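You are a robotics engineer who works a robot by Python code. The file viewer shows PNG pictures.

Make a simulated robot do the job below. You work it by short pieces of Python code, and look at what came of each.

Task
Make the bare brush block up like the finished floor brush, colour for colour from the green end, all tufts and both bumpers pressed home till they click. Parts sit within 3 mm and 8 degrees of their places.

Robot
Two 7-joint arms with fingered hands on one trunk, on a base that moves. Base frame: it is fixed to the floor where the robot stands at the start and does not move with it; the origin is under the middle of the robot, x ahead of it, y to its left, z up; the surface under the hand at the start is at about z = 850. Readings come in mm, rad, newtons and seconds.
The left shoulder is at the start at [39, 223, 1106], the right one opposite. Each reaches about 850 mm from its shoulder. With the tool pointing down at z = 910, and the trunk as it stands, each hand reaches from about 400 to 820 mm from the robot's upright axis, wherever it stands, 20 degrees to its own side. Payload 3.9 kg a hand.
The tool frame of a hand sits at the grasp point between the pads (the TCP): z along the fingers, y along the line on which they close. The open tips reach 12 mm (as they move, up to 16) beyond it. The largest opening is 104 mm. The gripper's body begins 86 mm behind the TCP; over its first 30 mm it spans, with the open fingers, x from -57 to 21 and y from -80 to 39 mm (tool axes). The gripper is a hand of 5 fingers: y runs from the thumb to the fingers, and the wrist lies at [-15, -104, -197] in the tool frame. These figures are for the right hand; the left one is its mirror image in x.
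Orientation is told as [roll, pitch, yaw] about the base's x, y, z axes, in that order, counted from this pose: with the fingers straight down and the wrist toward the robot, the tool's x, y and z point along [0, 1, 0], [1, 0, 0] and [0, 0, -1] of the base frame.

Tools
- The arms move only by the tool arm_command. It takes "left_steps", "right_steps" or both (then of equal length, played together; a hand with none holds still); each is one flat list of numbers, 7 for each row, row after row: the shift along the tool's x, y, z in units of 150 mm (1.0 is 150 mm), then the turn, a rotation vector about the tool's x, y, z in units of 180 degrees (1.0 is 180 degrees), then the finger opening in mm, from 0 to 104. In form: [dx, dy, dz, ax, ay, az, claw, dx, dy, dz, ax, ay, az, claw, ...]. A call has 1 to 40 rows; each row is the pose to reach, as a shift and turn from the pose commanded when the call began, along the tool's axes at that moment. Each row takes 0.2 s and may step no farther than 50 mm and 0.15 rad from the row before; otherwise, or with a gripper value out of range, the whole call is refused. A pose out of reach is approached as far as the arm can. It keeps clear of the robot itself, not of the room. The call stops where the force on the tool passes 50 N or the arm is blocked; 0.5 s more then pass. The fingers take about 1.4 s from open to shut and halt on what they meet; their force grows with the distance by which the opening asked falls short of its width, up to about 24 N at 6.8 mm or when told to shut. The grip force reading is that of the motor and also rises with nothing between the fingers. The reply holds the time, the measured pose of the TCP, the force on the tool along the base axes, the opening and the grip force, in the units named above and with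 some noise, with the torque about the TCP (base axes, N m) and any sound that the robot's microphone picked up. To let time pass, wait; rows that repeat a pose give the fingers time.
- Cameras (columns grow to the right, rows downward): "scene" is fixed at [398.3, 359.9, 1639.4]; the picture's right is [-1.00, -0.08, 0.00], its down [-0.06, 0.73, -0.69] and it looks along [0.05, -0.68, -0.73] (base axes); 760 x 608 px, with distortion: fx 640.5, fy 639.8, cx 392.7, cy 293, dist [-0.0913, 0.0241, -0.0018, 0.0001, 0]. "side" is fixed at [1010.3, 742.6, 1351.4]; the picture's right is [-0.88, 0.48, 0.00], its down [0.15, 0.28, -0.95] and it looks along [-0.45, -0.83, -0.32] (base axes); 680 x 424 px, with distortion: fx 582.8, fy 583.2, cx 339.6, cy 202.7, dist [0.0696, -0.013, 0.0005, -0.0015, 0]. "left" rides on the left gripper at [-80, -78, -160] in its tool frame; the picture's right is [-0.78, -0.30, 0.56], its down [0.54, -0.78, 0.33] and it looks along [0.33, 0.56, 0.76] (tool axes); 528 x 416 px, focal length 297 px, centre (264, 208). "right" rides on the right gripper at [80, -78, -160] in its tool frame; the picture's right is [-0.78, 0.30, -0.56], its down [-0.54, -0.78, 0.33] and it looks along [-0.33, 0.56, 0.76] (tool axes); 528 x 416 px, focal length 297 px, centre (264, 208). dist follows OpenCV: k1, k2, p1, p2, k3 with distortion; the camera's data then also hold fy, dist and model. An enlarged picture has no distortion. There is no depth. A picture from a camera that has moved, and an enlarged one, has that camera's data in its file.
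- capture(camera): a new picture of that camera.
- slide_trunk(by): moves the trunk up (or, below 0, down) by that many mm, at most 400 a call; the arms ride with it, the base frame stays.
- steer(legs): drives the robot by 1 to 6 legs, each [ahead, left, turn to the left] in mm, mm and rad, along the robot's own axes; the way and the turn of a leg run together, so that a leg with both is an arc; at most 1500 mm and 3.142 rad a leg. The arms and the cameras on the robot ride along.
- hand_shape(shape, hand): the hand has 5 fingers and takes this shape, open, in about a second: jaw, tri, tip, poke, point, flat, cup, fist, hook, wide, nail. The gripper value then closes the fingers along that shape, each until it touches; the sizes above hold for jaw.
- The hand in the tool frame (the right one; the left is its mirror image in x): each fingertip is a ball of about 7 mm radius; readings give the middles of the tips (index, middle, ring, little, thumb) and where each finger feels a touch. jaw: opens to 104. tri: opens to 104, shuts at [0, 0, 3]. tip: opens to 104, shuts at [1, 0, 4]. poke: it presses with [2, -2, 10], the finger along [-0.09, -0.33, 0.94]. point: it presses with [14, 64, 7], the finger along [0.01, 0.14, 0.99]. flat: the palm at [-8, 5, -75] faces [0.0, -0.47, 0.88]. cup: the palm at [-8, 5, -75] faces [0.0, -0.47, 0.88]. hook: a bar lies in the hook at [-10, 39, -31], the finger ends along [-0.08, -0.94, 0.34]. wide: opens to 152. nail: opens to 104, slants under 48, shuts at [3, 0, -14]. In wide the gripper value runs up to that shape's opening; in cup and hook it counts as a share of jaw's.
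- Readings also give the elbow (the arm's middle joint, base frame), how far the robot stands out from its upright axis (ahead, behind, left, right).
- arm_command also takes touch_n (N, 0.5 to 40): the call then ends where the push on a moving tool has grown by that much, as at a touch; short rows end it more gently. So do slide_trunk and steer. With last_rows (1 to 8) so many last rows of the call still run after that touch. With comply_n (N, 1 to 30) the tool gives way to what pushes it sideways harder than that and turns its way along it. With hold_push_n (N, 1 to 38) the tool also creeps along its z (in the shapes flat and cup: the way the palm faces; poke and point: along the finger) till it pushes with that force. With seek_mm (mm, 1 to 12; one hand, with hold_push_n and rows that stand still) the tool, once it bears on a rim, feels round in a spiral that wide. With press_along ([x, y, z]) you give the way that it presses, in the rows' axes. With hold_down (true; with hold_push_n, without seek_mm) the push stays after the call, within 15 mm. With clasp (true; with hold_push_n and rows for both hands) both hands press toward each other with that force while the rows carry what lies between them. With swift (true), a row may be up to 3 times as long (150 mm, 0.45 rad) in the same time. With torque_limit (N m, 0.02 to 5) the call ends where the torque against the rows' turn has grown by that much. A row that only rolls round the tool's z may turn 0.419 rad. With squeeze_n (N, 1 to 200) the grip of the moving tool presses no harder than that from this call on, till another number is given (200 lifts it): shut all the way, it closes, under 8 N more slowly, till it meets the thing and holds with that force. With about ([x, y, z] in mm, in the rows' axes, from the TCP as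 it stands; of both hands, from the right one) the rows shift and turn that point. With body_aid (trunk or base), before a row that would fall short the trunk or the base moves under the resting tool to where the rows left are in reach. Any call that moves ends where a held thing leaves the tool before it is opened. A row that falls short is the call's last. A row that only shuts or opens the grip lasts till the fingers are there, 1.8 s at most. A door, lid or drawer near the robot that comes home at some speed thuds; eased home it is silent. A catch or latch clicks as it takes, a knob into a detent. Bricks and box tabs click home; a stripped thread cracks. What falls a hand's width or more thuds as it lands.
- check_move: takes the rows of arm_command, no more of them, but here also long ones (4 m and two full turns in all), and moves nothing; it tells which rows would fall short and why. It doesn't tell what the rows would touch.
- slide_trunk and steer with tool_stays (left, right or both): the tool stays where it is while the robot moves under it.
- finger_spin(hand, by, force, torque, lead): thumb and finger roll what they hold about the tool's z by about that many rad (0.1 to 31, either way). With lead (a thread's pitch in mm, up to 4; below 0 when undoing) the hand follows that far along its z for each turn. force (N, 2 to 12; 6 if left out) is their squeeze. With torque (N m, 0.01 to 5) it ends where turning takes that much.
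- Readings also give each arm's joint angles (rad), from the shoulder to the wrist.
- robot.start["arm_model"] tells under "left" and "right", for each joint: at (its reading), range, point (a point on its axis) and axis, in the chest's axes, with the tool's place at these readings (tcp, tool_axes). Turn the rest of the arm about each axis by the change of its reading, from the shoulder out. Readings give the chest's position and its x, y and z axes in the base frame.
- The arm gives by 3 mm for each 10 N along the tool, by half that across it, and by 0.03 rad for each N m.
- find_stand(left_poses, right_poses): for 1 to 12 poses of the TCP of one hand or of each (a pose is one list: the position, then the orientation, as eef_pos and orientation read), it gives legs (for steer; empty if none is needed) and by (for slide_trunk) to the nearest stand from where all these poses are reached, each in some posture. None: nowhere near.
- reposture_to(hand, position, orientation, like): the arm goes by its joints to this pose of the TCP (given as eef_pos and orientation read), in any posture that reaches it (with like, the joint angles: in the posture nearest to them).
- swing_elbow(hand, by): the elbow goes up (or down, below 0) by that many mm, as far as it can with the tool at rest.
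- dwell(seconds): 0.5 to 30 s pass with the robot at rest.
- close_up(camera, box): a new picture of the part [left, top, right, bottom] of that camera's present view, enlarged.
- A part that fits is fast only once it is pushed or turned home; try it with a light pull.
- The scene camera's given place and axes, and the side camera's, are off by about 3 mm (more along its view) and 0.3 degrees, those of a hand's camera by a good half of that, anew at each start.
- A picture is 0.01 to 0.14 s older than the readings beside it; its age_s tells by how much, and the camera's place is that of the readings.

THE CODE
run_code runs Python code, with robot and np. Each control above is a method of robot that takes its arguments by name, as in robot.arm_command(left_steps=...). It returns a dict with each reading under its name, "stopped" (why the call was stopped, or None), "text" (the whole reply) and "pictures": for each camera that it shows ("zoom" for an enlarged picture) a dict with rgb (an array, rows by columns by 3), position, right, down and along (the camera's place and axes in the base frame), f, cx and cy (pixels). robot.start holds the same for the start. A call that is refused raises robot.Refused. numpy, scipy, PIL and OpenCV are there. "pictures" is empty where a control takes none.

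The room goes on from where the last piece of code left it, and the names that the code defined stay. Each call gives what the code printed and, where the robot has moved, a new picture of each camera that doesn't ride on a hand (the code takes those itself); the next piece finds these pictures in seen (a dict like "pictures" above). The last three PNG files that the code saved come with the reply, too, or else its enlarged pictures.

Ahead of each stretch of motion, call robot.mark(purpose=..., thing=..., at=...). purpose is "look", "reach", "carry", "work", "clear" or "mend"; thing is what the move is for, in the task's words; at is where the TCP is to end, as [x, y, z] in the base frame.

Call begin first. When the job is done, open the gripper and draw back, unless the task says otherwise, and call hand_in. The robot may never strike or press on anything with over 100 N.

Request:
begin()

```text
The code runs in /workdir/runs/start0.
time: 0.0
left_eef_pos: [436.6, 13.5, 1051.9]
left_orientation: [-0.001, -0.002, -0.002]
left_force: [-0.2, 0.3, -0.1]
left_moment: [0.0, 0.0, 0.01]
left_finger_gap: 103.5
left_finger_force: 0.0
left_shape: jaw
left_fingertips: [[-5.9, 58.4, 3.0], [10.3, 58.8, 4.2], [28.1, 60.5, -0.8], [42.1, 57.1, -18.6], [0.2, -59.0, 2.7]]
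left_joint angles: [1.686, 0.297, -1.093, 1.983, 1.075, -2.009, 1.424]
left_elbow: [355.7, 304.2, 1117.1]
right_eef_pos: [327.0, -384.2, 1170.4]
right_orientation: [0.002, -0.001, 0.0]
right_force: [0.0, 0.1, -0.6]
right_moment: [-0.03, -0.02, -0.02]
right_finger_gap: 103.6
right_finger_force: 0.2
right_shape: jaw
right_fingertips: [[6.1, 58.2, 3.0], [-10.9, 58.3, 4.6], [-28.0, 59.4, -0.3], [-42.9, 56.5, -18.9], [0.7, -59.2, 2.4]]
right_joint angles: [0.614, 1.897, 0.258, 2.04, 1.911, -1.529, 0.525]
right_elbow: [-0.9, -532.8, 1209.3]
trunk travel left (down, up): [-225.0, 166.0]
robot x, y, heading: [0.3, 2.2, -0.002]
stands out: [512.0, 405.0, 368.0, 610.0]
chest position: [-0.1, -2.4, 1109.5]
chest axes: [[0.9949, 0.0002, -0.1006], [0.0, 1.0, 0.0017], [0.1006, -0.0017, 0.9949]]
at 0 s; pictures: scene, side
```

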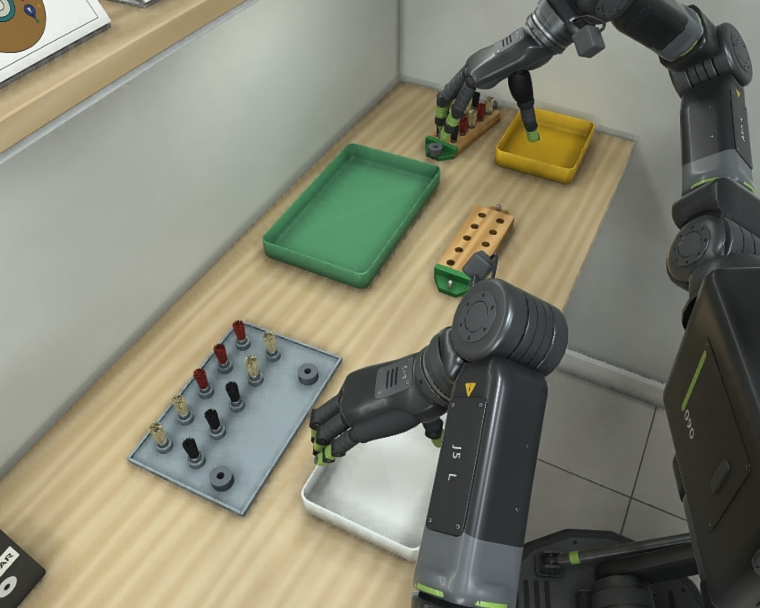

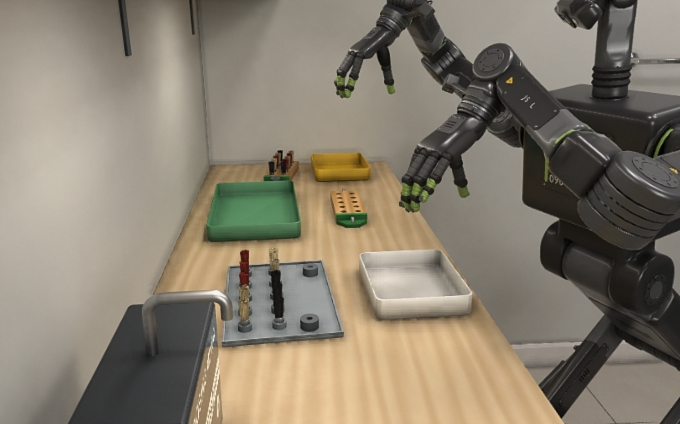

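```python
from PIL import Image
import json
print(robot.start.keys())
print(robot.start['arm_model'])
def save(p,name,scale=1):
    im=Image.fromarray(p['rgb'].astype(np.uint8))
    if scale!=1: im=im.resize((int(im.width*scale),int(im.height*scale)),Image.LANCZOS)
    im.save(name)
def zoom(cam,box,name=None):
    r=robot.close_up(camera=cam,box=box)
    p=r['pictures']['zoom']
    if name: save(p,name)
    return p
z1=zoom('scene',[410,70,530,170],'z1.png')
z2=zoom('scene',[415,195,535,305],'z2.png')
z3=zoom('scene',[120,305,355,525],'z3.png')
for z in (z1,z2,z3): print({k:(v if k!='rgb' else v.shape) for k,v in z.items()})
print({k:(v if k!='rgb' else v.shape) for k,v in robot.start['pictures']['scene'].items()})
```

```text
dict_keys(['stopped', 'text', 'time', 'left_eef_pos', 'left_orientation', 'left_force', 'left_moment', 'left_finger_gap', 'left_finger_force', 'left_shape', 'left_fingertips', 'left_joint angles', 'left_elbow', 'right_eef_pos', 'right_orientation', 'right_force', 'right_moment', 'right_finger_gap', 'right_finger_force', 'right_shape', 'right_fingertips', 'right_joint angles', 'right_elbow', 'trunk travel left (down, up)', 'robot x, y, heading', 'stands out', 'chest position', 'chest axes', 'pictures', 'arm_model'])
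{'left': {'at': [1.68512, 0.2974, -1.09293, 1.98322, 1.07565, -2.00957, 1.42506], 'range': [[-1.15192, 2.96706], [-0.40143, 2.56563], [-2.56563, 2.56563], [0.03491, 2.51327], [-2.86234, 2.86234], [-2.00713, 2.00713], [-3.00197, 3.00197]], 'point': [[39.5, 155.4, 0.3], [39.5, 224.9, 0.2], [132.8, 253.8, 10.9], [354.8, 304.0, 45.7], [355.2, 216.0, 90.6], [315.7, 32.1, 173.6], [353.0, 31.9, 133.2]], 'axis': [[-0.0002, -1.0, 0.0017], [-0.1146, 0.0017, 0.9934], [-0.9498, -0.2931, -0.109], [0.2355, -0.4412, -0.8659], [0.1922, 0.8946, -0.4035], [-0.7263, -0.1469, -0.6715], [-0.6791, 0.0021, 0.734]], 'slides': [False, False, False, False, False, False, False], 'tcp': [439.4, 16.5, -12.1], 'tool_axes': [[0.0002, 1.0, -0.0026], [0.9949, 0.0, 0.1006], [0.1006, -0.0026, -0.9949]]}, 'right': {'at': [0.6147, 1.89682, 0.25779, 2.03959, 1.91148, -1.52821, 0.52447], 'range': [[-1.15192, 2.96706], [-0.40143, 2.56563], [-2.56563, 2.56563], [0.03491, 2.51327], [-2.86234, 2.86234], [-2.00713, 2.00713], [-3.00197, 3.00197]], 'point': [[39.4, -151.6, 0.8], [39.4, -221.2, 1.0], [21.2, -314.2, 26.8], [-8.2, -529.7, 102.3], [58.6, -497.3, 167.5], [195.1, -394.1, 281.5], [232.5, -394.2, 241.2]], 'axis': [[-0.0002, -1.0, 0.0017], [-0.8167, -0.0008, -0.5771], [-0.185, -0.9468, 0.2632], [-0.7368, 0.3108, 0.6005], [0.6638, 0.5017, 0.5548], [0.3675, -0.8648, 0.3422], [0.6791, -0.0019, -0.7341]], 'slides': [False, False, False, False, False, False, False], 'tcp': [318.9, -379.6, 95.8], 'tool_axes': [[0.0001, 1.0, -0.0025], [0.9949, 0.0002, 0.1006], [0.1006, -0.0025, -0.9949]]}}
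{'position': array([ 398.3,  359.9, 1639.4]), 'right': array([-0.997, -0.077,  0.   ]), 'down': array([-0.056 ,  0.7251, -0.6864]), 'along': array([ 0.0528, -0.6844, -0.7272]), 'f': 3783.2, 'cx': -82.3, 'cy': 1335.4, 'age_s': 0.126, 'rgb': (607, 760, 3)}
{'position': array([ 398.3,  359.9, 1639.4]), 'right': array([-0.997, -0.077,  0.   ]), 'down': array([-0.056 ,  0.7251, -0.6864]), 'along': array([ 0.0528, -0.6844, -0.7272]), 'f': 3508.7, 'cx': -73.5, 'cy': 540.4, 'age_s': 0.126, 'rgb': (607, 760, 3)}
{'position': array([ 398.3,  359.9, 1639.4]), 'right': array([-0.997, -0.077,  0.   ]), 'down': array([-0.056 ,  0.7251, -0.6864]), 'along': array([ 0.0528, -0.6844, -0.7272]), 'f': 1707.4, 'cx': 804.5, 'cy': -32.1, 'age_s': 0.126, 'rgb': (607, 760, 3)}
{'position': array([ 398.3,  359.9, 1639.4]), 'right': array([-0.997, -0.077,  0.   ]), 'down': array([-0.056 ,  0.7251, -0.6864]), 'along': array([ 0.0528, -0.6844, -0.7272]), 'f': 640.5, 'cx': 392.7, 'cy': 293.0, 'fy': 639.8, 'dist': array([-0.0913,  0.0241, -0.0018,  0.0001,  0.    ]), 'model': 'radial', 'age_s': 0.126, 'rgb': (608, 760, 3)}
at 0 s; pictures: z1.png, z2.png, z3.png
```

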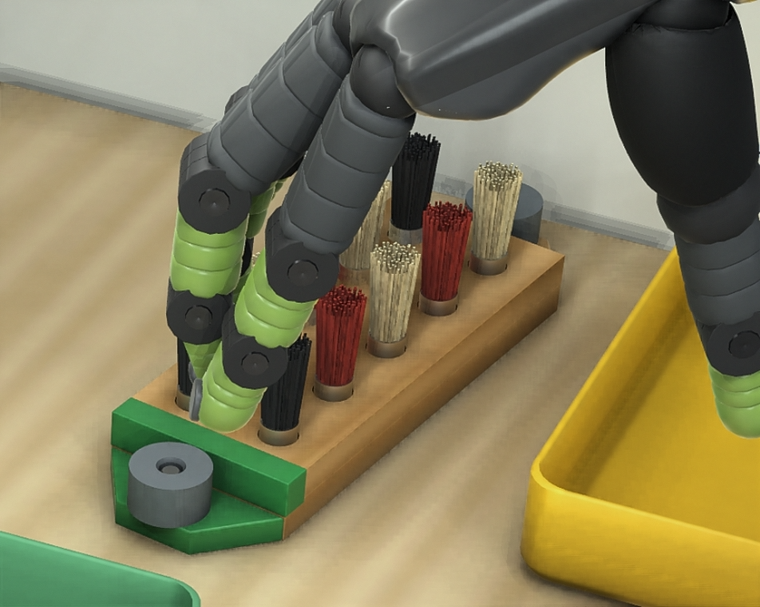

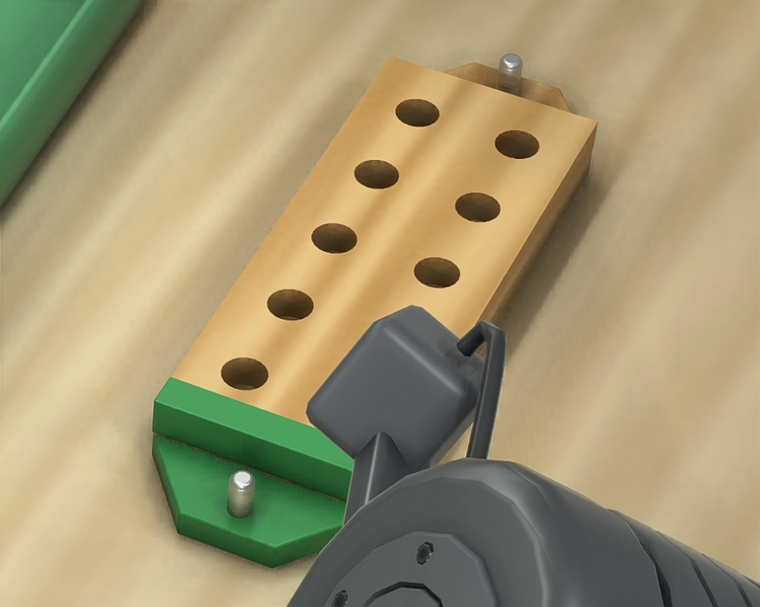

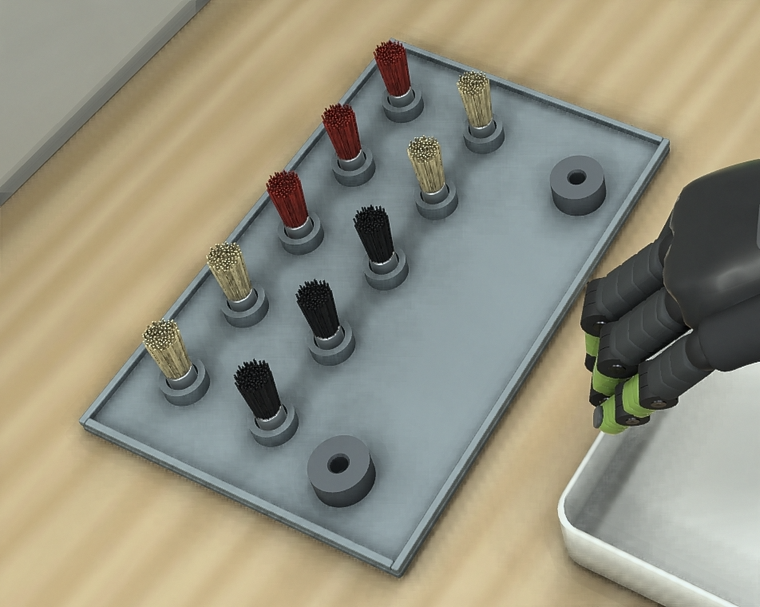

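```python
s1=zoom('side',[250,135,320,195],'s1.png')
s2=zoom('side',[315,178,385,234],'s2.png')
s3=zoom('side',[210,235,355,350],'s3.png')
for z in (s1,s2,s3): print({k:(v if k!='rgb' else v.shape) for k,v in z.items()})
```

```text
{'position': array([1010.3,  742.6, 1351.4]), 'right': array([-0.8787,  0.4774,  0.    ]), 'down': array([ 0.1528,  0.2812, -0.9474]), 'along': array([-0.4523, -0.8325, -0.32  ]), 'f': 4118.4, 'cx': 724.9, 'cy': 477.6, 'age_s': 0.115, 'rgb': (423, 680, 3)}
{'position': array([1010.3,  742.6, 1351.4]), 'right': array([-0.8787,  0.4774,  0.    ]), 'down': array([ 0.1528,  0.2812, -0.9474]), 'along': array([-0.4523, -0.8325, -0.32  ]), 'f': 4413.9, 'cx': 261.1, 'cy': 186.6, 'age_s': 0.115, 'rgb': (423, 680, 3)}
{'position': array([1010.3,  742.6, 1351.4]), 'right': array([-0.8787,  0.4774,  0.    ]), 'down': array([ 0.1528,  0.2812, -0.9474]), 'along': array([-0.4523, -0.8325, -0.32  ]), 'f': 2157.0, 'cx': 550.2, 'cy': -118.9, 'age_s': 0.115, 'rgb': (423, 680, 3)}
at 0 s; pictures: s1.png, s2.png, s3.png
```

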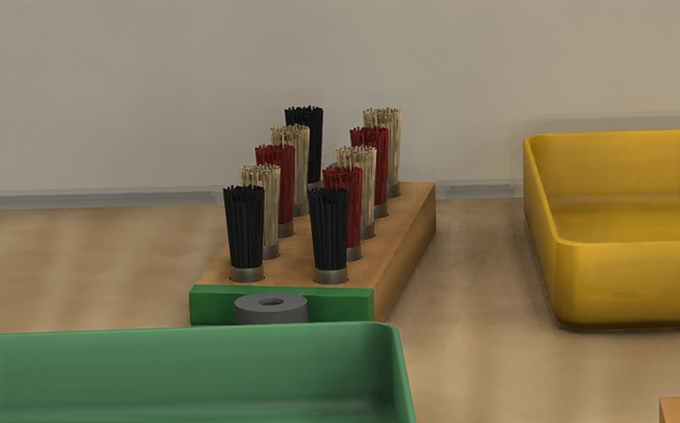

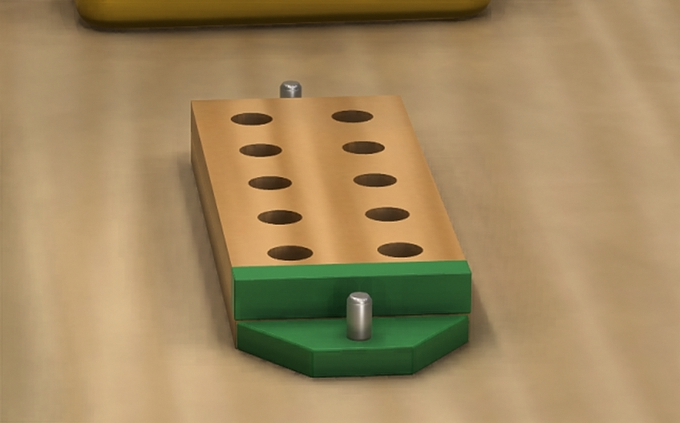

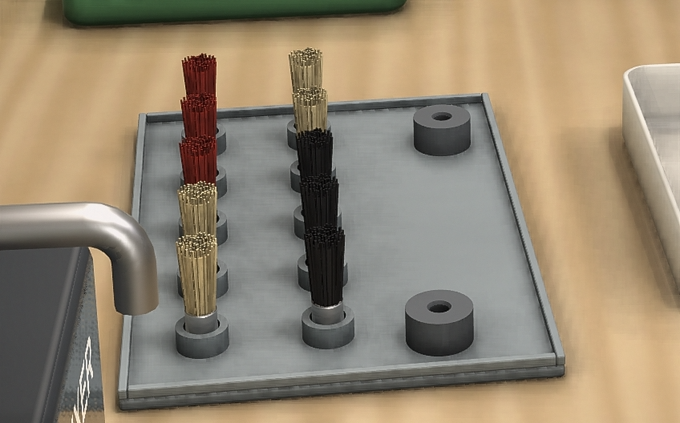

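```python
L0=robot.capture(camera='left')['pictures']['left']; save(L0,'l0.png',1.5)
R0=robot.capture(camera='right')['pictures']['right']; save(R0,'r0.png',1.5)
for z in (L0,R0): print({k:(v if k!='rgb' else v.shape) for k,v in z.items()})
```

```text
{'position': array([ 356.6,  -65.9, 1213.2]), 'right': array([-0.2954, -0.7759, -0.5575]), 'down': array([-0.7769,  0.5347, -0.3326]), 'along': array([ 0.5562,  0.3348, -0.7606]), 'f': 296.9, 'cx': 264.0, 'cy': 208.0, 'age_s': 0.129, 'rgb': (416, 528, 3)}
{'position': array([ 249.3, -304.6, 1330.3]), 'right': array([ 0.2968, -0.7771,  0.555 ]), 'down': array([-0.7766, -0.5346, -0.3332]), 'along': array([ 0.5556, -0.3321, -0.7622]), 'f': 296.9, 'cx': 264.0, 'cy': 208.0, 'age_s': 0.105, 'rgb': (416, 528, 3)}
at 0 s; pictures: l0.png, r0.png
```

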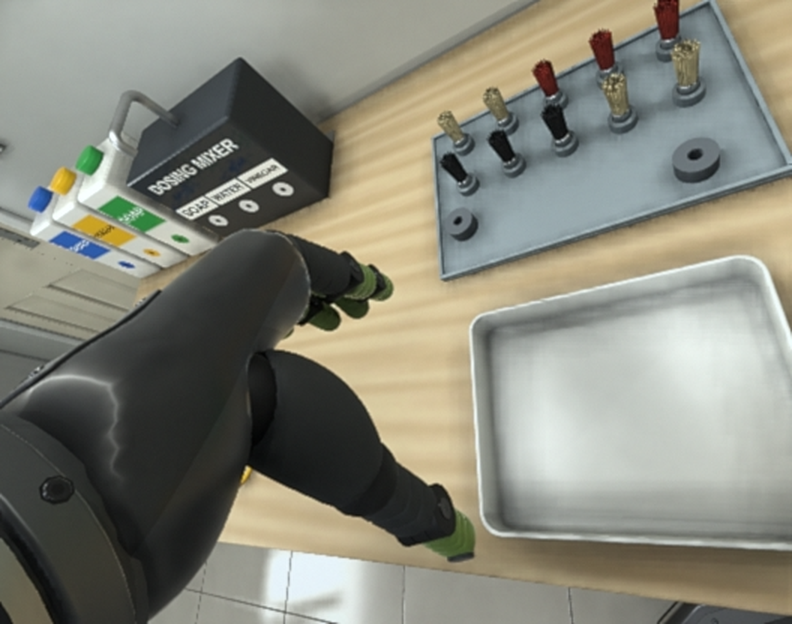

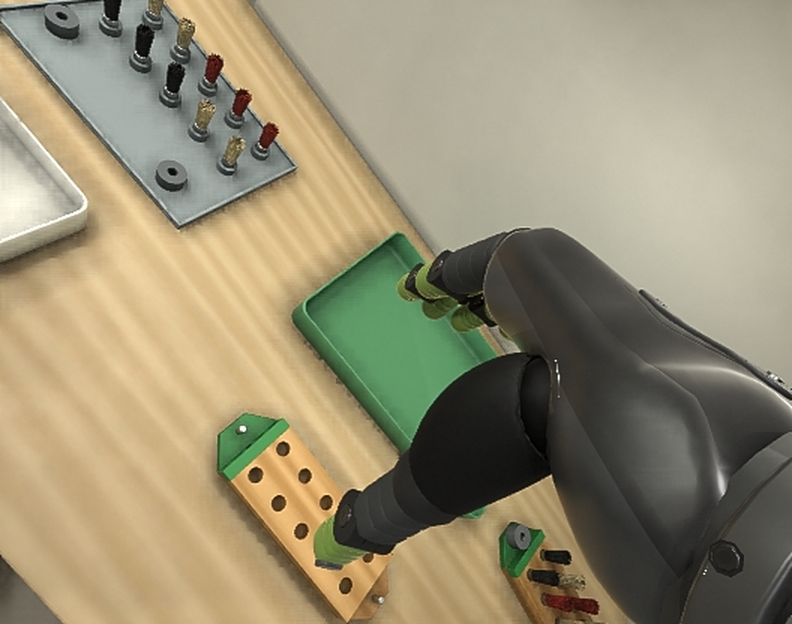

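```python
import cv2
from scipy.spatial.transform import Rotation as Rot
np.set_printoptions(precision=2,suppress=True,linewidth=150)
def ray(p,u,v):
    if 'dist' in p and p.get('dist') is not None:
        K=np.array([[p['f'],0,p['cx']],[0,p.get('fy',p['f']),p['cy']],[0,0,1.]])
        x,y=cv2.undistortPoints(np.array([[[u,v]]],float),K,np.array(p['dist'],float))[0,0]
    else:
        x=(u-p['cx'])/p['f']; y=(v-p['cy'])/p['f']
    d=np.array(p['along'])+x*np.array(p['right'])+y*np.array(p['down'])
    return np.array(p['position'],float),d/np.linalg.norm(d)
def proj(p,X):
    d=np.array(X,float)-p['position']
    c=np.array([d@p['right'],d@p['down'],d@p['along']])
    if 'dist' in p and p.get('dist') is not None:
        K=np.array([[p['f'],0,p['cx']],[0,p.get('fy',p['f']),p['cy']],[0,0,1.]])
        return cv2.projectPoints(c[None],np.zeros(3),np.zeros(3),K,np.array(p['dist'],float))[0][0,0]
    return np.array([p['cx']+p['f']*c[0]/c[2],p['cy']+p['f']*c[1]/c[2]])
def onz(p,u,v,z):
    o,d=ray(p,u,v); return o+d*(z-o[2])/d[2]
def tri(*obs):
    A=np.zeros((3,3));b=np.zeros(3);rs=[]
    for p,u,v in obs:
        o,d=ray(p,u,v);M=np.eye(3)-np.outer(d,d);A+=M;b+=M@o;rs.append((o,M))
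    X=np.linalg.solve(A,b)
    return X,[round(float(np.linalg.norm(M@(X-o))),2) for o,M in rs]
hs=[(244,374),(290,304),(334,238),(376,174),(417,112),None,None,(437,272),(478,207),(517,144)]
hd=[(290,253),(280,217),(270,183),(260,150),(251,119),(400,250),(387,214),(375,180),(363,147),(352,116)]
for a,b in zip(hs,hd):
    if a: print(tri((z2,*a),(s2,*b)))
print('pin green',tri((z2,242,479),(s2,360,296)),'pin far',tri((z2,511,60),(s2,290,84)))
print('bump',tri((z3,578,177),(s3,441,116)),tri((z3,339,463),(s3,440,306)))
ts=[(390,50),(339,113),(284,180),(224,252),(160,330),(474,80),(424,146),(372,215),(314,288),(253,371)]
td=[(199,59),(198,99),(197,143),(197,190),(196,242),(306,54),(310,94),(315,135),(320,183),(325,234)]
for a,b in zip(ts,td): print(tri((z3,*a),(s3,*b)))
```

```text
(array([ 359.26, -438.25,  874.06]), [1.28, 1.28])
(array([ 344.95, -471.38,  874.12]), [1.48, 1.48])
(array([ 330.82, -504.23,  874.05]), [1.5, 1.5])
(array([ 316.83, -537.1 ,  874.17]), [1.51, 1.51])
(array([ 302.56, -570.32,  874.01]), [1.66, 1.66])
(array([ 297.66, -490.5 ,  873.85]), [1.53, 1.53])
(array([ 283.53, -523.33,  873.98]), [1.48, 1.48])
(array([ 269.43, -556.13,  874.04]), [1.66, 1.66])
pin green (array([ 359.23, -392.39,  873.87]), [1.16, 1.16]) pin far (array([ 269.73, -601.19,  873.66]), [1.65, 1.65])
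bump (array([ 566.87, -193.97,  871.68]), [0.09, 0.09]) (array([653.6 , -15.27, 872.42]), [0.08, 0.08])
(array([ 679.44, -247.38,  907.27]), [0.25, 0.25])
(array([ 696.49, -201.23,  906.72]), [0.17, 0.17])
(array([ 713.7 , -154.99,  906.17]), [0.3, 0.3])
(array([ 730.82, -107.68,  906.75]), [0.56, 0.56])
(array([748.06, -60.62, 906.9 ]), [0.49, 0.49])
(array([ 627.58, -229.71,  906.39]), [0.67, 0.67])
(array([ 644.86, -182.6 ,  906.02]), [0.67, 0.67])
(array([ 661.42, -136.09,  906.54]), [0.54, 0.54])
(array([678.86, -89.88, 906.14]), [1.28, 1.28])
(array([695.93, -42.2 , 906.21]), [0.62, 0.62])
at 0 s; pictures: none, as the robot has not moved
```

```python
a1=zoom('side',[228,284,328,346],'a1.png')
a2=zoom('scene',[140,405,260,501],'a2.png')
a3=robot.close_up(camera='left',box=[390,10,490,130])['pictures']['zoom'];save(a3,'a3.png',1.5)
for z in (a1,a2,a3): print({k:(v if k!='rgb' else v.shape) for k,v in z.items()})
```

```text
{'position': array([1010.3,  742.6, 1351.4]), 'right': array([-0.88,  0.48,  0.  ]), 'down': array([ 0.15,  0.28, -0.95]), 'along': array([-0.45, -0.83, -0.32]), 'f': 3982.0, 'cx': 758.7, 'cy': -551.8, 'age_s': 0.115, 'rgb': (423, 680, 3)}
{'position': array([ 398.3,  359.9, 1639.4]), 'right': array([-1.  , -0.08,  0.  ]), 'down': array([-0.06,  0.73, -0.69]), 'along': array([ 0.05, -0.68, -0.73]), 'f': 3856.2, 'cx': 1562.2, 'cy': -680.7, 'age_s': 0.126, 'rgb': (607, 760, 3)}
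{'position': array([ 356.6,  -65.9, 1213.2]), 'right': array([-0.3 , -0.78, -0.56]), 'down': array([-0.78,  0.53, -0.33]), 'along': array([ 0.56,  0.33, -0.76]), 'f': 1029.1, 'cx': -346.1, 'cy': 686.4, 'age_s': 0.129, 'rgb': (416, 528, 3)}
at 0 s; pictures: a1.png, a2.png, a3.png
```

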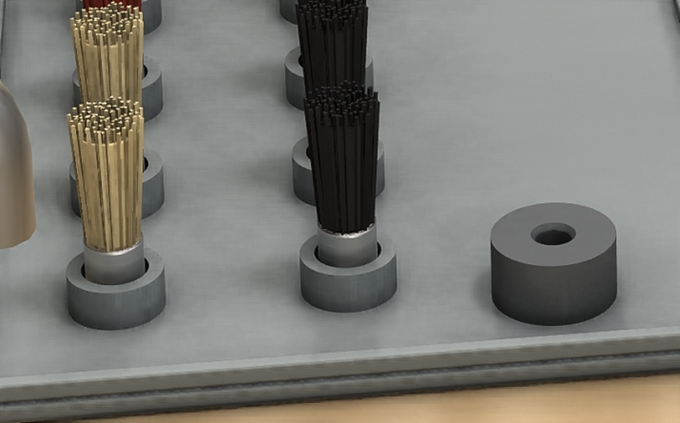

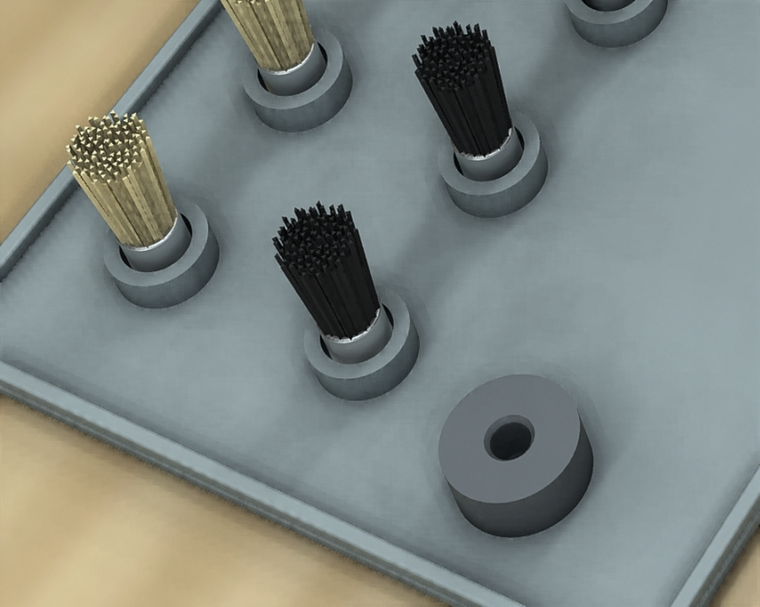

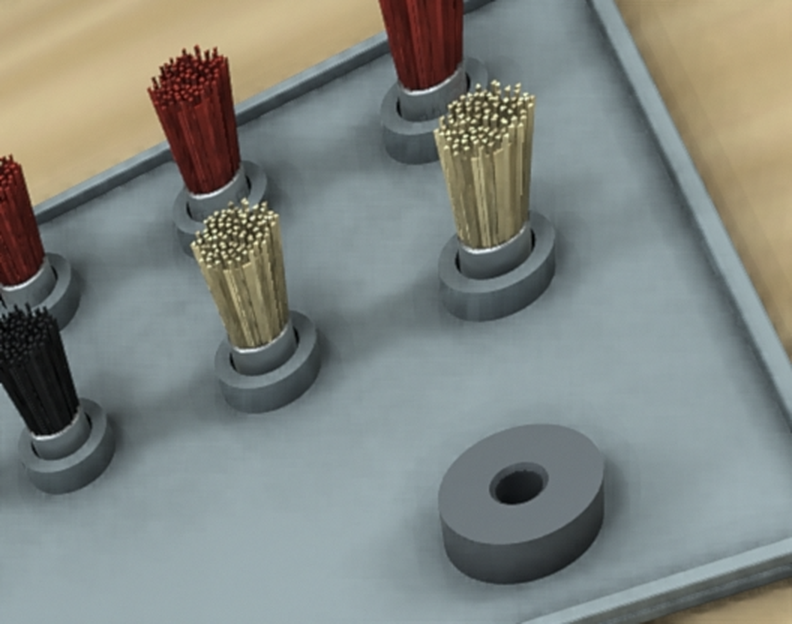

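```python
b1=robot.close_up(camera='right',box=[135,268,275,416])['pictures']['zoom'];save(b1,'b1.png',1.5)
b2=robot.close_up(camera='right',box=[20,0,205,155])['pictures']['zoom'];save(b2,'b2.png',1.5)
b3=robot.close_up(camera='right',box=[320,335,420,416])['pictures']['zoom'];save(b3,'b3.png',1.5)
for z in (b1,b2,b3): print({k:(v if k!='rgb' else v.shape) for k,v in z.items()})
sc=robot.start['pictures']['scene']
for uv in [(634,141),(565,310),(400,82),(0,475)]: print(onz(sc,*uv,850))
```

```text
{'position': array([ 249.3, -304.6, 1330.3]), 'right': array([ 0.3 , -0.78,  0.56]), 'down': array([-0.78, -0.53, -0.33]), 'along': array([ 0.56, -0.33, -0.76]), 'f': 834.4, 'cx': 429.8, 'cy': -168.6, 'age_s': 0.105, 'rgb': (416, 528, 3)}
{'position': array([ 249.3, -304.6, 1330.3]), 'right': array([ 0.3 , -0.78,  0.56]), 'down': array([-0.78, -0.53, -0.33]), 'along': array([ 0.56, -0.33, -0.76]), 'f': 796.7, 'cx': 670.6, 'cy': 558.2, 'age_s': 0.105, 'rgb': (416, 528, 3)}
{'position': array([ 249.3, -304.6, 1330.3]), 'right': array([ 0.3 , -0.78,  0.56]), 'down': array([-0.78, -0.53, -0.33]), 'along': array([ 0.56, -0.33, -0.76]), 'f': 1524.6, 'cx': -280.4, 'cy': -652.2, 'age_s': 0.105, 'rgb': (416, 528, 3)}
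[ -45.42 -889.45  850.  ]
[ 166.77 -366.09  850.  ]
[  493.16 -1105.53   850.  ]
[969.02   4.33 850.  ]
at 0 s; pictures: b1.png, b2.png, b3.png
```

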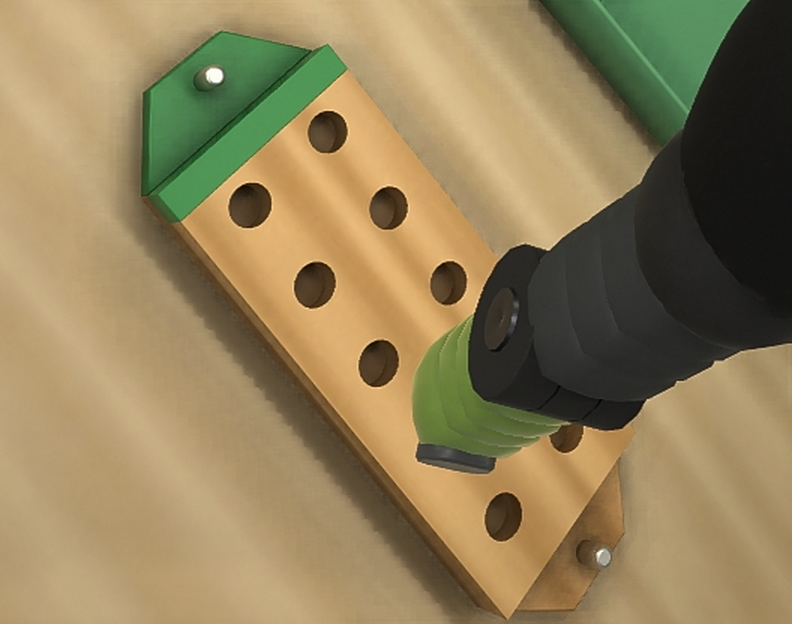

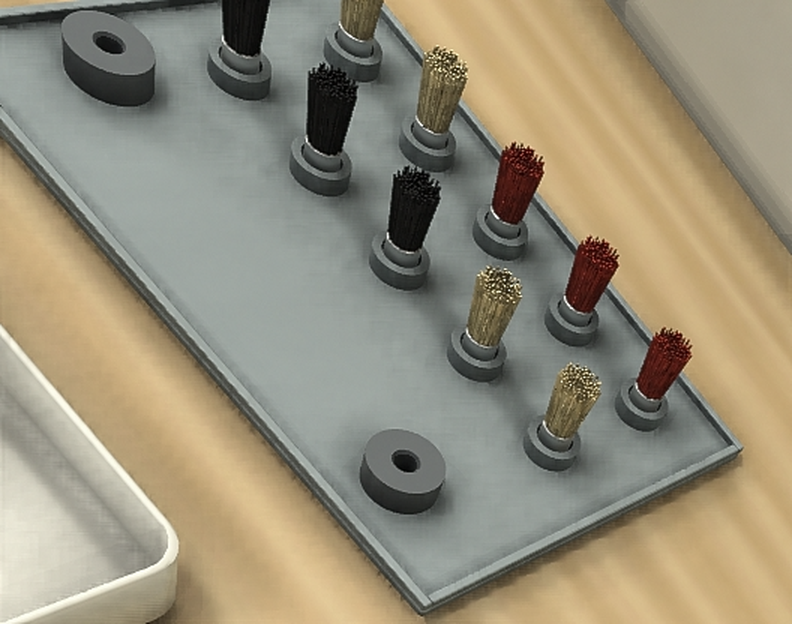

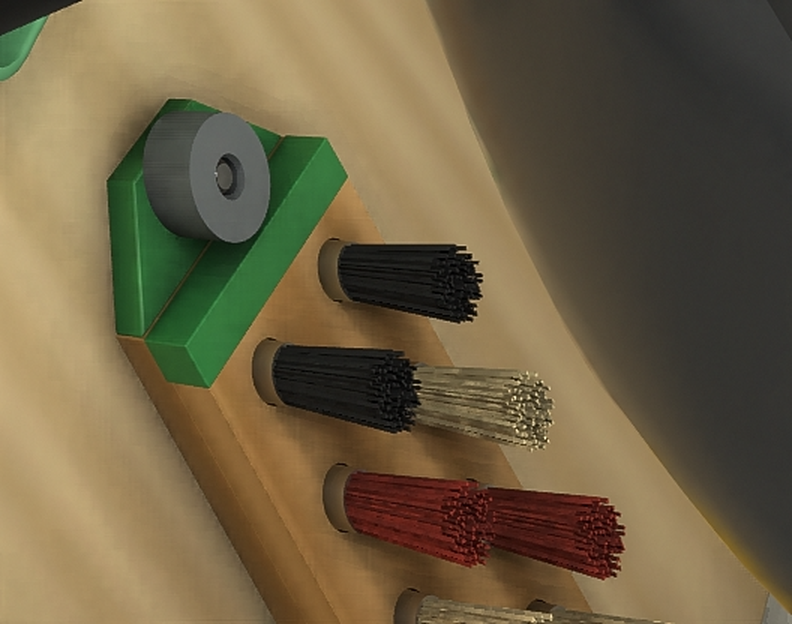

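```python
from scipy.optimize import least_squares
from scipy.ndimage import map_coordinates, gaussian_filter
def projn(p,X):
    d=np.atleast_2d(X)-p['position']
    c=np.stack([d@p['right'],d@p['down'],d@p['along']],1)
    return np.stack([p['cx']+p['f']*c[:,0]/c[:,2],p['cy']+p['f']*c[:,1]/c[:,2]],1)
def onzn(p,uv,z):
    uv=np.atleast_2d(uv)
    d=p['along']+np.outer((uv[:,0]-p['cx'])/p['f'],p['right'])+np.outer((uv[:,1]-p['cy'])/p['f'],p['down'])
    return p['position']+d*((z-p['position'][2])/d[:,2])[:,None]
def fitcirc(p,u,v,z,r,win=1.6,fixr=False,it=3,ang=None):
    img=gaussian_filter(p['rgb'].astype(float),(0.8,0.8,0))
    C=onzn(p,[u,v],z)[0]
    th=np.linspace(0,2*np.pi,90,endpoint=False) if ang is None else ang
    for k in range(it):
        ring=C+r*np.stack([np.cos(th),np.sin(th),0*th],1)
        P=projn(p,ring)
        T=projn(p,C+r*np.stack([np.cos(th+.01),np.sin(th+.01),0*th],1))-P
        N=np.stack([T[:,1],-T[:,0]],1);N/=np.linalg.norm(N,axis=1)[:,None]
        sc_=p['f']/((C-p['position'])@p['along'])
        w=max(win*sc_*(1 if k==0 else .6),2)
        s=np.linspace(-w,w,41)
        Q=P[:,None]+s[None,:,None]*N[:,None]
        val=np.stack([map_coordinates(img[...,c],[Q[...,1],Q[...,0]],order=3,mode='nearest') for c in range(3)],-1)
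        g=np.linalg.norm(np.gradient(val,axis=1),axis=2)
        j=g.argmax(1);ok=(j>0)&(j<40)
        E=Q[np.arange(len(th)),j][ok]
        def res(x):
            rr=r if fixr else x[2]
            W=onzn(p,E,z)[:,:2]-x[:2];n=np.linalg.norm(W,axis=1)
            # weight by image scale
            W3=np.c_[x[:2]+W/n[:,None]*rr,np.full(len(W),z)]
            return np.sum((projn(p,W3)-E)*N[ok],1)
        o=least_squares(res,[C[0],C[1],r],loss='cauchy',f_scale=0.5)
        C=np.array([o.x[0],o.x[1],z]); 
        if not fixr: r=o.x[2]
    return projn(p,C)[0],r,float(np.median(np.abs(o.fun)))
OBS=[]  # (picture, camera, name, uv, sigma_px)
def add(p,cam,name,uv,sig=1.0): OBS.append((p,cam,name,np.array(uv,float),sig))
HN=['F0','F1','F2','F3','F4','N0','N1','N2','N3','N4']
hb=[(328,132),(388,208),(448,283),None,None,(250,205),(314,285),(378,363),None,(503,516)]
for p,cam,lst,k in ((z2,'scene',hs,1),(s2,'side',hd,1),(b1,'right',hb,1.5)):
    for n,uv in zip(HN,lst):
        if uv:
            c,r,e=fitcirc(p,uv[0]/k,uv[1]/k,874,7.3); print(cam,n,c,round(r,2),round(e,2)); add(p,cam,n,c,0.7)
for p,cam,n,uv in ((z3,'scene','B0',(578,177)),(z3,'scene','B1',(339,463)),(a2,'scene','B1',(510,437)),(s3,'side','B0',(441,116)),(s3,'side','B1',(440,306)),(a1,'side','B1',(553,235)),(b2,'right','B0',(405/1.5,461/1.5)),(b2,'right','B1',(109/1.5,43/1.5)),(a3,'left','B0',(520/1.5,484/1.5))):
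    c,r,e=fitcirc(p,*uv,872,15); print(cam,n,c,uv,round(r,2),round(e,2)); add(p,cam,n,c,1.0)
```

```text
scene F0 [244.16 373.29] 7.42 0.01
scene F1 [289.87 304.22] 7.42 0.01
scene F2 [333.82 237.78] 7.41 0.0
scene F3 [376.13 173.88] 7.4 0.01
scene F4 [416.89 112.3 ] 7.39 0.01
scene N2 [436.55 272.1 ] 7.41 0.02
scene N3 [477.31 206.87] 7.4 0.02
scene N4 [516.59 144.05] 7.41 0.0
side F0 [289.7  252.64] 7.34 0.01
side F1 [279.39 216.82] 7.34 0.01
side F2 [269.64 182.56] 7.33 0.02
side F3 [260.19 149.86] 7.33 0.03
side F4 [251.18 118.59] 7.31 0.03
side N0 [399.67 249.5 ] 7.34 0.0
side N1 [386.87 213.82] 7.33 0.01
side N2 [374.65 179.74] 7.33 0.07
side N3 [363.   147.14] 7.33 0.01
side N4 [351.86 115.97] 7.31 0.02
right F0 [218.09  87.56] 7.39 0.09
right F1 [258.69 138.27] 7.39 0.1
right F2 [298.7  188.26] 7.37 0.09
right N0 [166.41 136.41] 7.38 0.1
right N1 [209.54 189.5 ] 7.39 0.09
right N2 [252.08 241.74] 7.38 0.1
right N4 [335.24 344.03] 7.39 0.1
scene B0 [576.37 176.55] (578, 177) 14.98 0.01
scene B1 [337.97 462.97] (339, 463) 14.97 0.1
scene B1 [508.78 437.37] (510, 437) 14.96 0.01
side B0 [441.28 115.86] (441, 116) 14.95 0.1
side B1 [438.66 306.2 ] (440, 306) 14.95 0.1
side B1 [552.85 233.44] (553, 235) 14.94 0.01
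right B0 [270.29 306.97] (270.0, 307.3333333333333) 15.05 0.1
right B1 [72.35 28.09] (72.66666666666667, 28.666666666666668) 15.11 0.1
left B0 [345.23 322.05] (346.6666666666667, 322.6666666666667) 14.97 0.0
at 0 s; pictures: none, as the robot has not moved
```

```python
for p,cam,n,uv in ((z2,'scene','P0',(242.5,479)),(s2,'side','P0',(360,295.5)),(z2,'scene','P1',(511,60)),(s2,'side','P1',(290,83.5)),(b1,'right','P0',(214.5/1.5,75/1.5)),(b1,'right','P1',(602/1.5,556/1.5))):
    add(p,cam,n,uv,1.5)
# sockets: approximate from tuft tops
tops=[tri((z3,*a),(s3,*b))[0] for a,b in zip(ts,td)]
TN=['TF0','TF1','TF2','TF3','TF4','TN0','TN1','TN2','TN3','TN4']
def overlay(p,circs,name,scale=1.5):
    im=cv2.resize(p['rgb'].astype(np.uint8),None,fx=scale,fy=scale,interpolation=cv2.INTER_CUBIC).copy()
    th=np.linspace(0,2*np.pi,36,endpoint=False)
    for C,r in circs:
        P=(projn(p,np.array(C)+r*np.stack([np.cos(th),np.sin(th),0*th],1))+.5)*scale-.5
        for q in P: cv2.circle(im,(int(round(q[0])),int(round(q[1]))),1,(255,0,255),-1)
    Image.fromarray(im).save(name)
t=tops[9]
overlay(a1,[((t[0],t[1],z),r) for z,r in ((856,11.5),(866,11.5),(872,7),(906,9))],'o1.png')
overlay(a2,[((t[0],t[1],z),r) for z,r in ((856,11.5),(866,11.5),(872,7),(906,9))],'o2.png')
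```

```text
at 0 s; pictures: o1.png, o2.png
```

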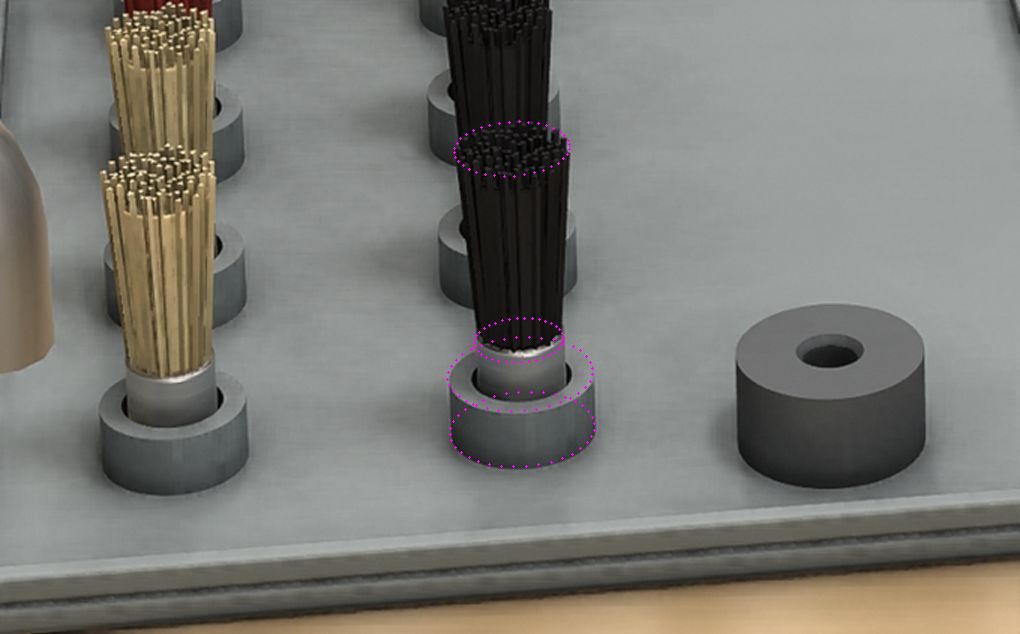

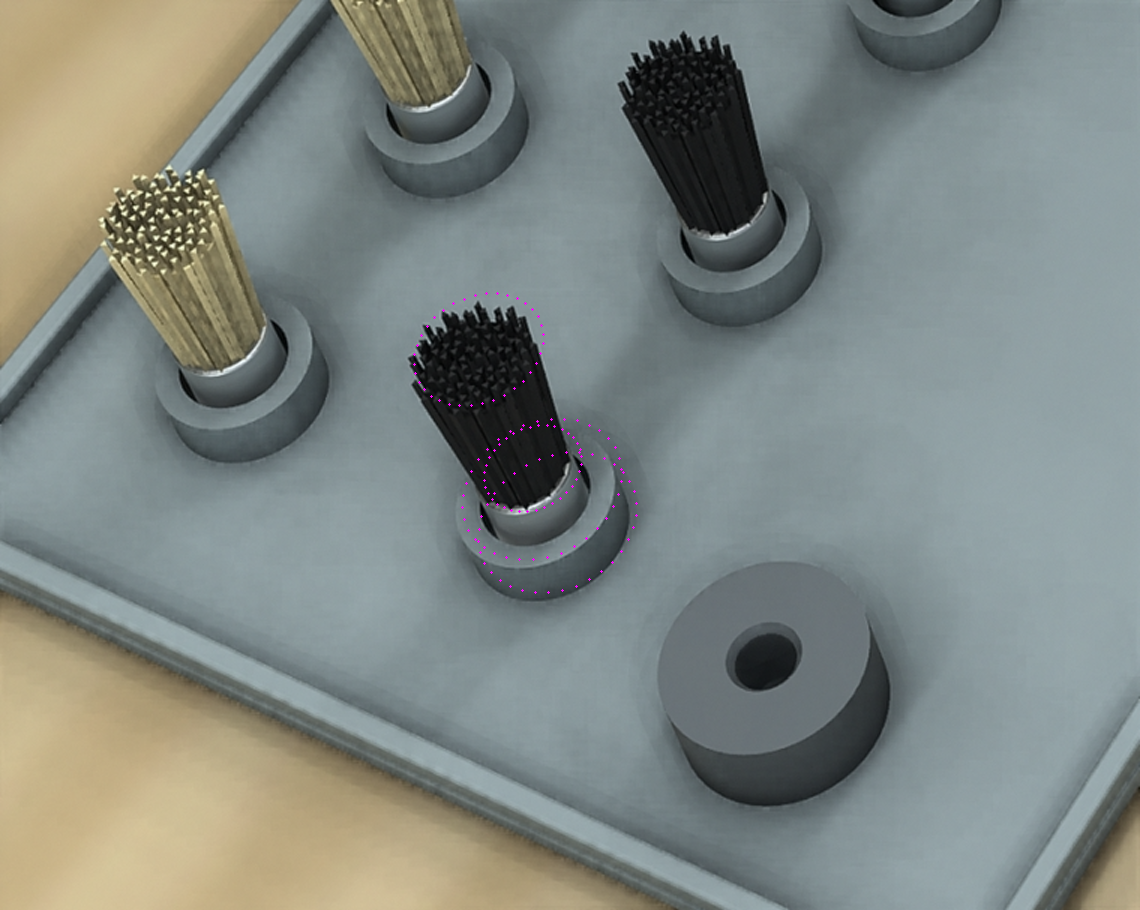

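```python
def frontarc(p,C,half=1.75,n=60):
    a=np.arctan2(*(p['position']-C)[1::-1]); return a+np.linspace(-half,half,n)
for p,cam in ((z3,'scene'),(s3,'side'),(b2,'right'),(a3,'left')):
    for n,t in zip(TN,tops):
        if cam=='side' and n not in('TF4','TN4'): continue
        C=np.array([t[0],t[1],865.]); uv=projn(p,C)[0]
        if not(25<uv[0]<p['rgb'].shape[1]-25 and 20<uv[1]<p['rgb'].shape[0]-20): continue
        if cam=='left' and n not in('TN0','TN1','TN2'): continue
        off={'scene':(0,0),'side':(0,0),'right':np.array([270.29,306.97])-projn(b2,[566.87,-193.97,872])[0],'left':np.array([345.23,322.05])-projn(a3,[566.87,-193.97,872])[0]}[cam]
        uv=uv+off
        c,r,e=fitcirc(p,*uv,865,11.5,win=1.8,fixr=True,ang=frontarc(p,C)); print(cam,n,c,c-uv,round(e,2)); add(p,cam,n,c,1.5)
PRI={'scene':(3,.3),'side':(3,.3),'left':(1.7,.17),'right':(1.7,.17)}
CAMS=list(PRI)
def corr(p,cam,cp=None):
    cp=CP if cp is None else cp
    x=cp[cam]; A=np.stack([p['right'],p['down'],p['along']],1)
    q=dict(p); B=A@Rot.from_rotvec(x[3:]).as_matrix()
    q['position']=p['position']+A@x[:3]; q['right'],q['down'],q['along']=B.T
    return q
def model(m):
    bx,by,ba,bz,pd,tx,ty,ta,tz=m[:9]
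    u=np.array([np.cos(ba),np.sin(ba),0]);v=np.array([np.sin(ba),-np.cos(ba),0]);c=np.array([bx,by,bz])
    D={}
    for i in range(5):
        D['F%d'%i]=c+u*36*(2-i)+v*18; D['N%d'%i]=c+u*36*(2-i)-v*18
    D['P0']=c+u*pd+[0,0,m[14]];D['P1']=c-u*pd+[0,0,m[14]]
    u=np.array([np.cos(ta),np.sin(ta),0]);v=np.array([np.sin(ta),-np.cos(ta),0]);c=np.array([tx,ty,tz])
    for i in range(5):
        D['TN%d'%i]=c+u*50*(i-2); D['TF%d'%i]=c+u*50*(i-2)+v*m[15]
    D['B0']=np.array([m[9],m[10],m[13]]);D['B1']=np.array([m[11],m[12],m[13]])
    return D
M=np.array([314,-497,1.165,874,114,661.5,-136,1.22,865,567,-194,653.6,-15.3,872,0,55.])
CP={c:np.zeros(6) for c in CAMS}
def BA(verbose=True):
    global M,CP,D
    hp=[id(o[0]) for o in OBS if o[1] in('left','right')]
    keys=sorted({tuple(np.round(o[0]['position'],0)) for o in OBS if o[1] in('left','right')})
    def un(x): return x[:16],{c:x[16+6*i:22+6*i] for i,c in enumerate(CAMS)},x[40:].reshape(-1,6)
    def res(x):
        m,cp,pp=un(x);Dm=model(m);r=[];cache={}
        for p,cam,n,uv,s in OBS:
            if id(p) not in cache:
                q=corr(p,cam,cp)
                if cam in('left','right'): q=corr(q,'x',{'x':pp[keys.index(tuple(np.round(p['position'],0)))]})
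                cache[id(p)]=q
            r+=list((projn(cache[id(p)],Dm[n])[0]-uv)/s)
        for c in CAMS: r+=list(cp[c][:3]/PRI[c][0]*1.3)+list(cp[c][3:]/np.radians(PRI[c][1])*1.3)
        r+=list((pp[:,:3]/.25).ravel())+list((pp[:,3:]/.001).ravel())
        r+=[(m[3]-874)/2,(m[13]-m[3]+2)/.5]
        return np.array(r)
    x0=np.r_[M,np.concatenate([CP[c] for c in CAMS]),np.zeros(6*len(keys))]
    o=least_squares(res,x0,x_scale='jac',loss='soft_l1',f_scale=2)
    M,CP,pp=un(o.x);D=model(M)
    cov=np.linalg.pinv(o.jac.T@o.jac)
    if verbose:
        print('M',M,np.degrees(M[[2,7]]));print('sd',np.sqrt(np.diag(cov))[:16])
        for c in CAMS: print(c,CP[c][:3],np.degrees(CP[c][3:]))
        rr=o.fun[:2*len(OBS)].reshape(-1,2)
        print('rms',rr.std(),[(OBS[i][1],OBS[i][2],rr[i].round(1)) for i in range(len(OBS)) if np.abs(rr[i]).max()>2])
BA()
for k in D: print(k,D[k])
```

```text
scene TF0 [400.84  96.42] [-2.35 -1.15] 0.1
scene TF1 [351.29 159.35] [-2.67  0.  ] 0.09
scene TF2 [298.48 226.55] [-2.68  1.25] 0.1
scene TF3 [242.  298.5] [-2.3   0.98] 0.1
scene TF4 [181.41 375.55] [-1.86  1.05] 0.1
scene TN0 [481.83 127.1 ] [-3.11  0.14] 0.1
scene TN1 [434.27 192.05] [-2.52  0.02] 0.09
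scene TN2 [383.43 261.5 ] [-3.51  0.8 ] 0.1
scene TN3 [328.98 335.95] [-3.1   2.38] 0.1
scene TN4 [270.55 415.73] [-2.61  1.38] 0.11
side TF4 [201.07 324.63] [ 0.92 -2.26] 0.12
side TN4 [327.33 315.37] [ 0.34 -1.34] 0.11
right TF0 [429.36 265.26] [ 0.85 -0.48] 0.1
right TF1 [382.57 207.98] [-0.28 -1.66] 0.09
right TF2 [334.78 149.58] [-1.49 -2.6 ] 0.09
right TF3 [285.87  89.7 ] [-1.33 -2.76] 0.09
right TF4 [236.    28.58] [-1.48 -3.02] 0.08
right TN0 [369.49 290.86] [-0.45 -1.71] 0.1
right TN1 [318.98 230.18] [-0.58 -1.79] 0.1
right TN2 [267.28 168.12] [-0.96 -3.05] 0.11
right TN3 [214.27 104.51] [-2.7  -4.11] 0.1
right TN4 [160.04  39.35] [-1.92 -3.89] 0.1
left TN0 [329.6  166.83] [-1.95 -0.25] 0.01
left TN1 [175.64 232.23] [ 0.35 -0.39] 0.01
left TN2 [ 40.54 289.49] [-0.03 -0.62] 0.12
M [ 314.2  -499.65    1.17  874.05  113.85  662.88 -135.2     1.22  866.41  567.84 -194.15  654.65  -15.73  872.36   -0.54   55.  ] [66.76 70.09]
sd [1.3  1.21 0.   1.07 0.4  1.2  1.16 0.   1.09 1.17 1.13 1.16 1.15 1.04 0.31 0.41]
scene [-0.59 -0.05 -1.4 ] [0.02 0.06 0.09]
side [ 0.78  1.4  -1.04] [ 0.11 -0.11 -0.14]
left [ 0.98 -0.28 -1.1 ] [0.04 0.09 0.  ]
right [-0.39 -0.44  0.43] [-0.06  0.05 -0.04]
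rms 0.17580232590778033 []
F0 [ 359.15 -440.6   874.05]
N0 [ 326.07 -426.39  874.05]
F1 [ 344.94 -473.68  874.05]
N1 [ 311.86 -459.47  874.05]
F2 [ 330.74 -506.76  874.05]
N2 [ 297.66 -492.55  874.05]
F3 [ 316.53 -539.84  874.05]
N3 [ 283.46 -525.63  874.05]
F4 [ 302.33 -572.92  874.05]
N4 [ 269.25 -558.71  874.05]
P0 [ 359.12 -395.04  873.51]
P1 [ 269.28 -604.27  873.51]
TN0 [ 628.82 -229.22  866.41]
TF0 [ 680.53 -247.95  866.41]
TN1 [ 645.85 -182.21  866.41]
TF1 [ 697.56 -200.94  866.41]
TN2 [ 662.88 -135.2   866.41]
TF2 [ 714.59 -153.93  866.41]
TN3 [679.91 -88.19 866.41]
TF3 [ 731.62 -106.92  866.41]
TN4 [696.94 -41.18 866.41]
TF4 [748.65 -59.91 866.41]
B0 [ 567.84 -194.15  872.36]
B1 [654.65 -15.73 872.36]
at 0 s; pictures: none, as the robot has not moved
```

```python
R0m=np.array([[0,1,0],[1,0,0],[0,0,-1.]]).T
def Rof(o): return Rot.from_euler('xyz',o).as_matrix()@R0m
def Ry(deg): return Rof([0,0,np.radians(deg)])
ST=dict(robot.start)
CMD={h:(np.array(ST[h+'_eef_pos'],float),Rof(ST[h+'_orientation'])) for h in('left','right')}
def row(h,P,R,g):
    P0,Rr=CMD[h]
    return list(Rr.T@(np.array(P,float)-P0)/150)+list(Rot.from_matrix(Rr.T@R).as_rotvec()/np.pi)+[float(g)]
def chk(h,poses):
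    rows=[];[rows.extend(row(h,P,R,40)) for P,R in poses]
    r=robot.check_move(**{h+'_steps':[float(x) for x in rows]}); return r
for yaw in (22,0,-23):
    R=Ry(yaw);ps=[]
    for a,b in (('B0','P1'),('TF4','N4'),('TF0','F4'),('B1','N0')):
        A=D[a];B=D[b]
        za,zb=(866,868) if a[0]=='B' else (898,902)
        ps+=[([A[0],A[1],960],R),([A[0],A[1],za],R),([A[0],A[1],960],R),([B[0],B[1],960],R),([B[0],B[1],zb],R),([B[0],B[1],960],R)]
    r=chk('right',ps);print(yaw,r['text'])
print(chk('left',[([400,300,1080],Ry(0))])['text'])
```

```text
Traceback (most recent call last):
  File "code10", line 19, in <module>
    r=chk('right',ps);print(yaw,r['text'])
  File "code10", line 12, in chk
    r=robot.check_move(**{h+'_steps':[float(x) for x in rows]}); return r
Refused: row 16 goes too far
at 0 s; pictures: scene, side
```

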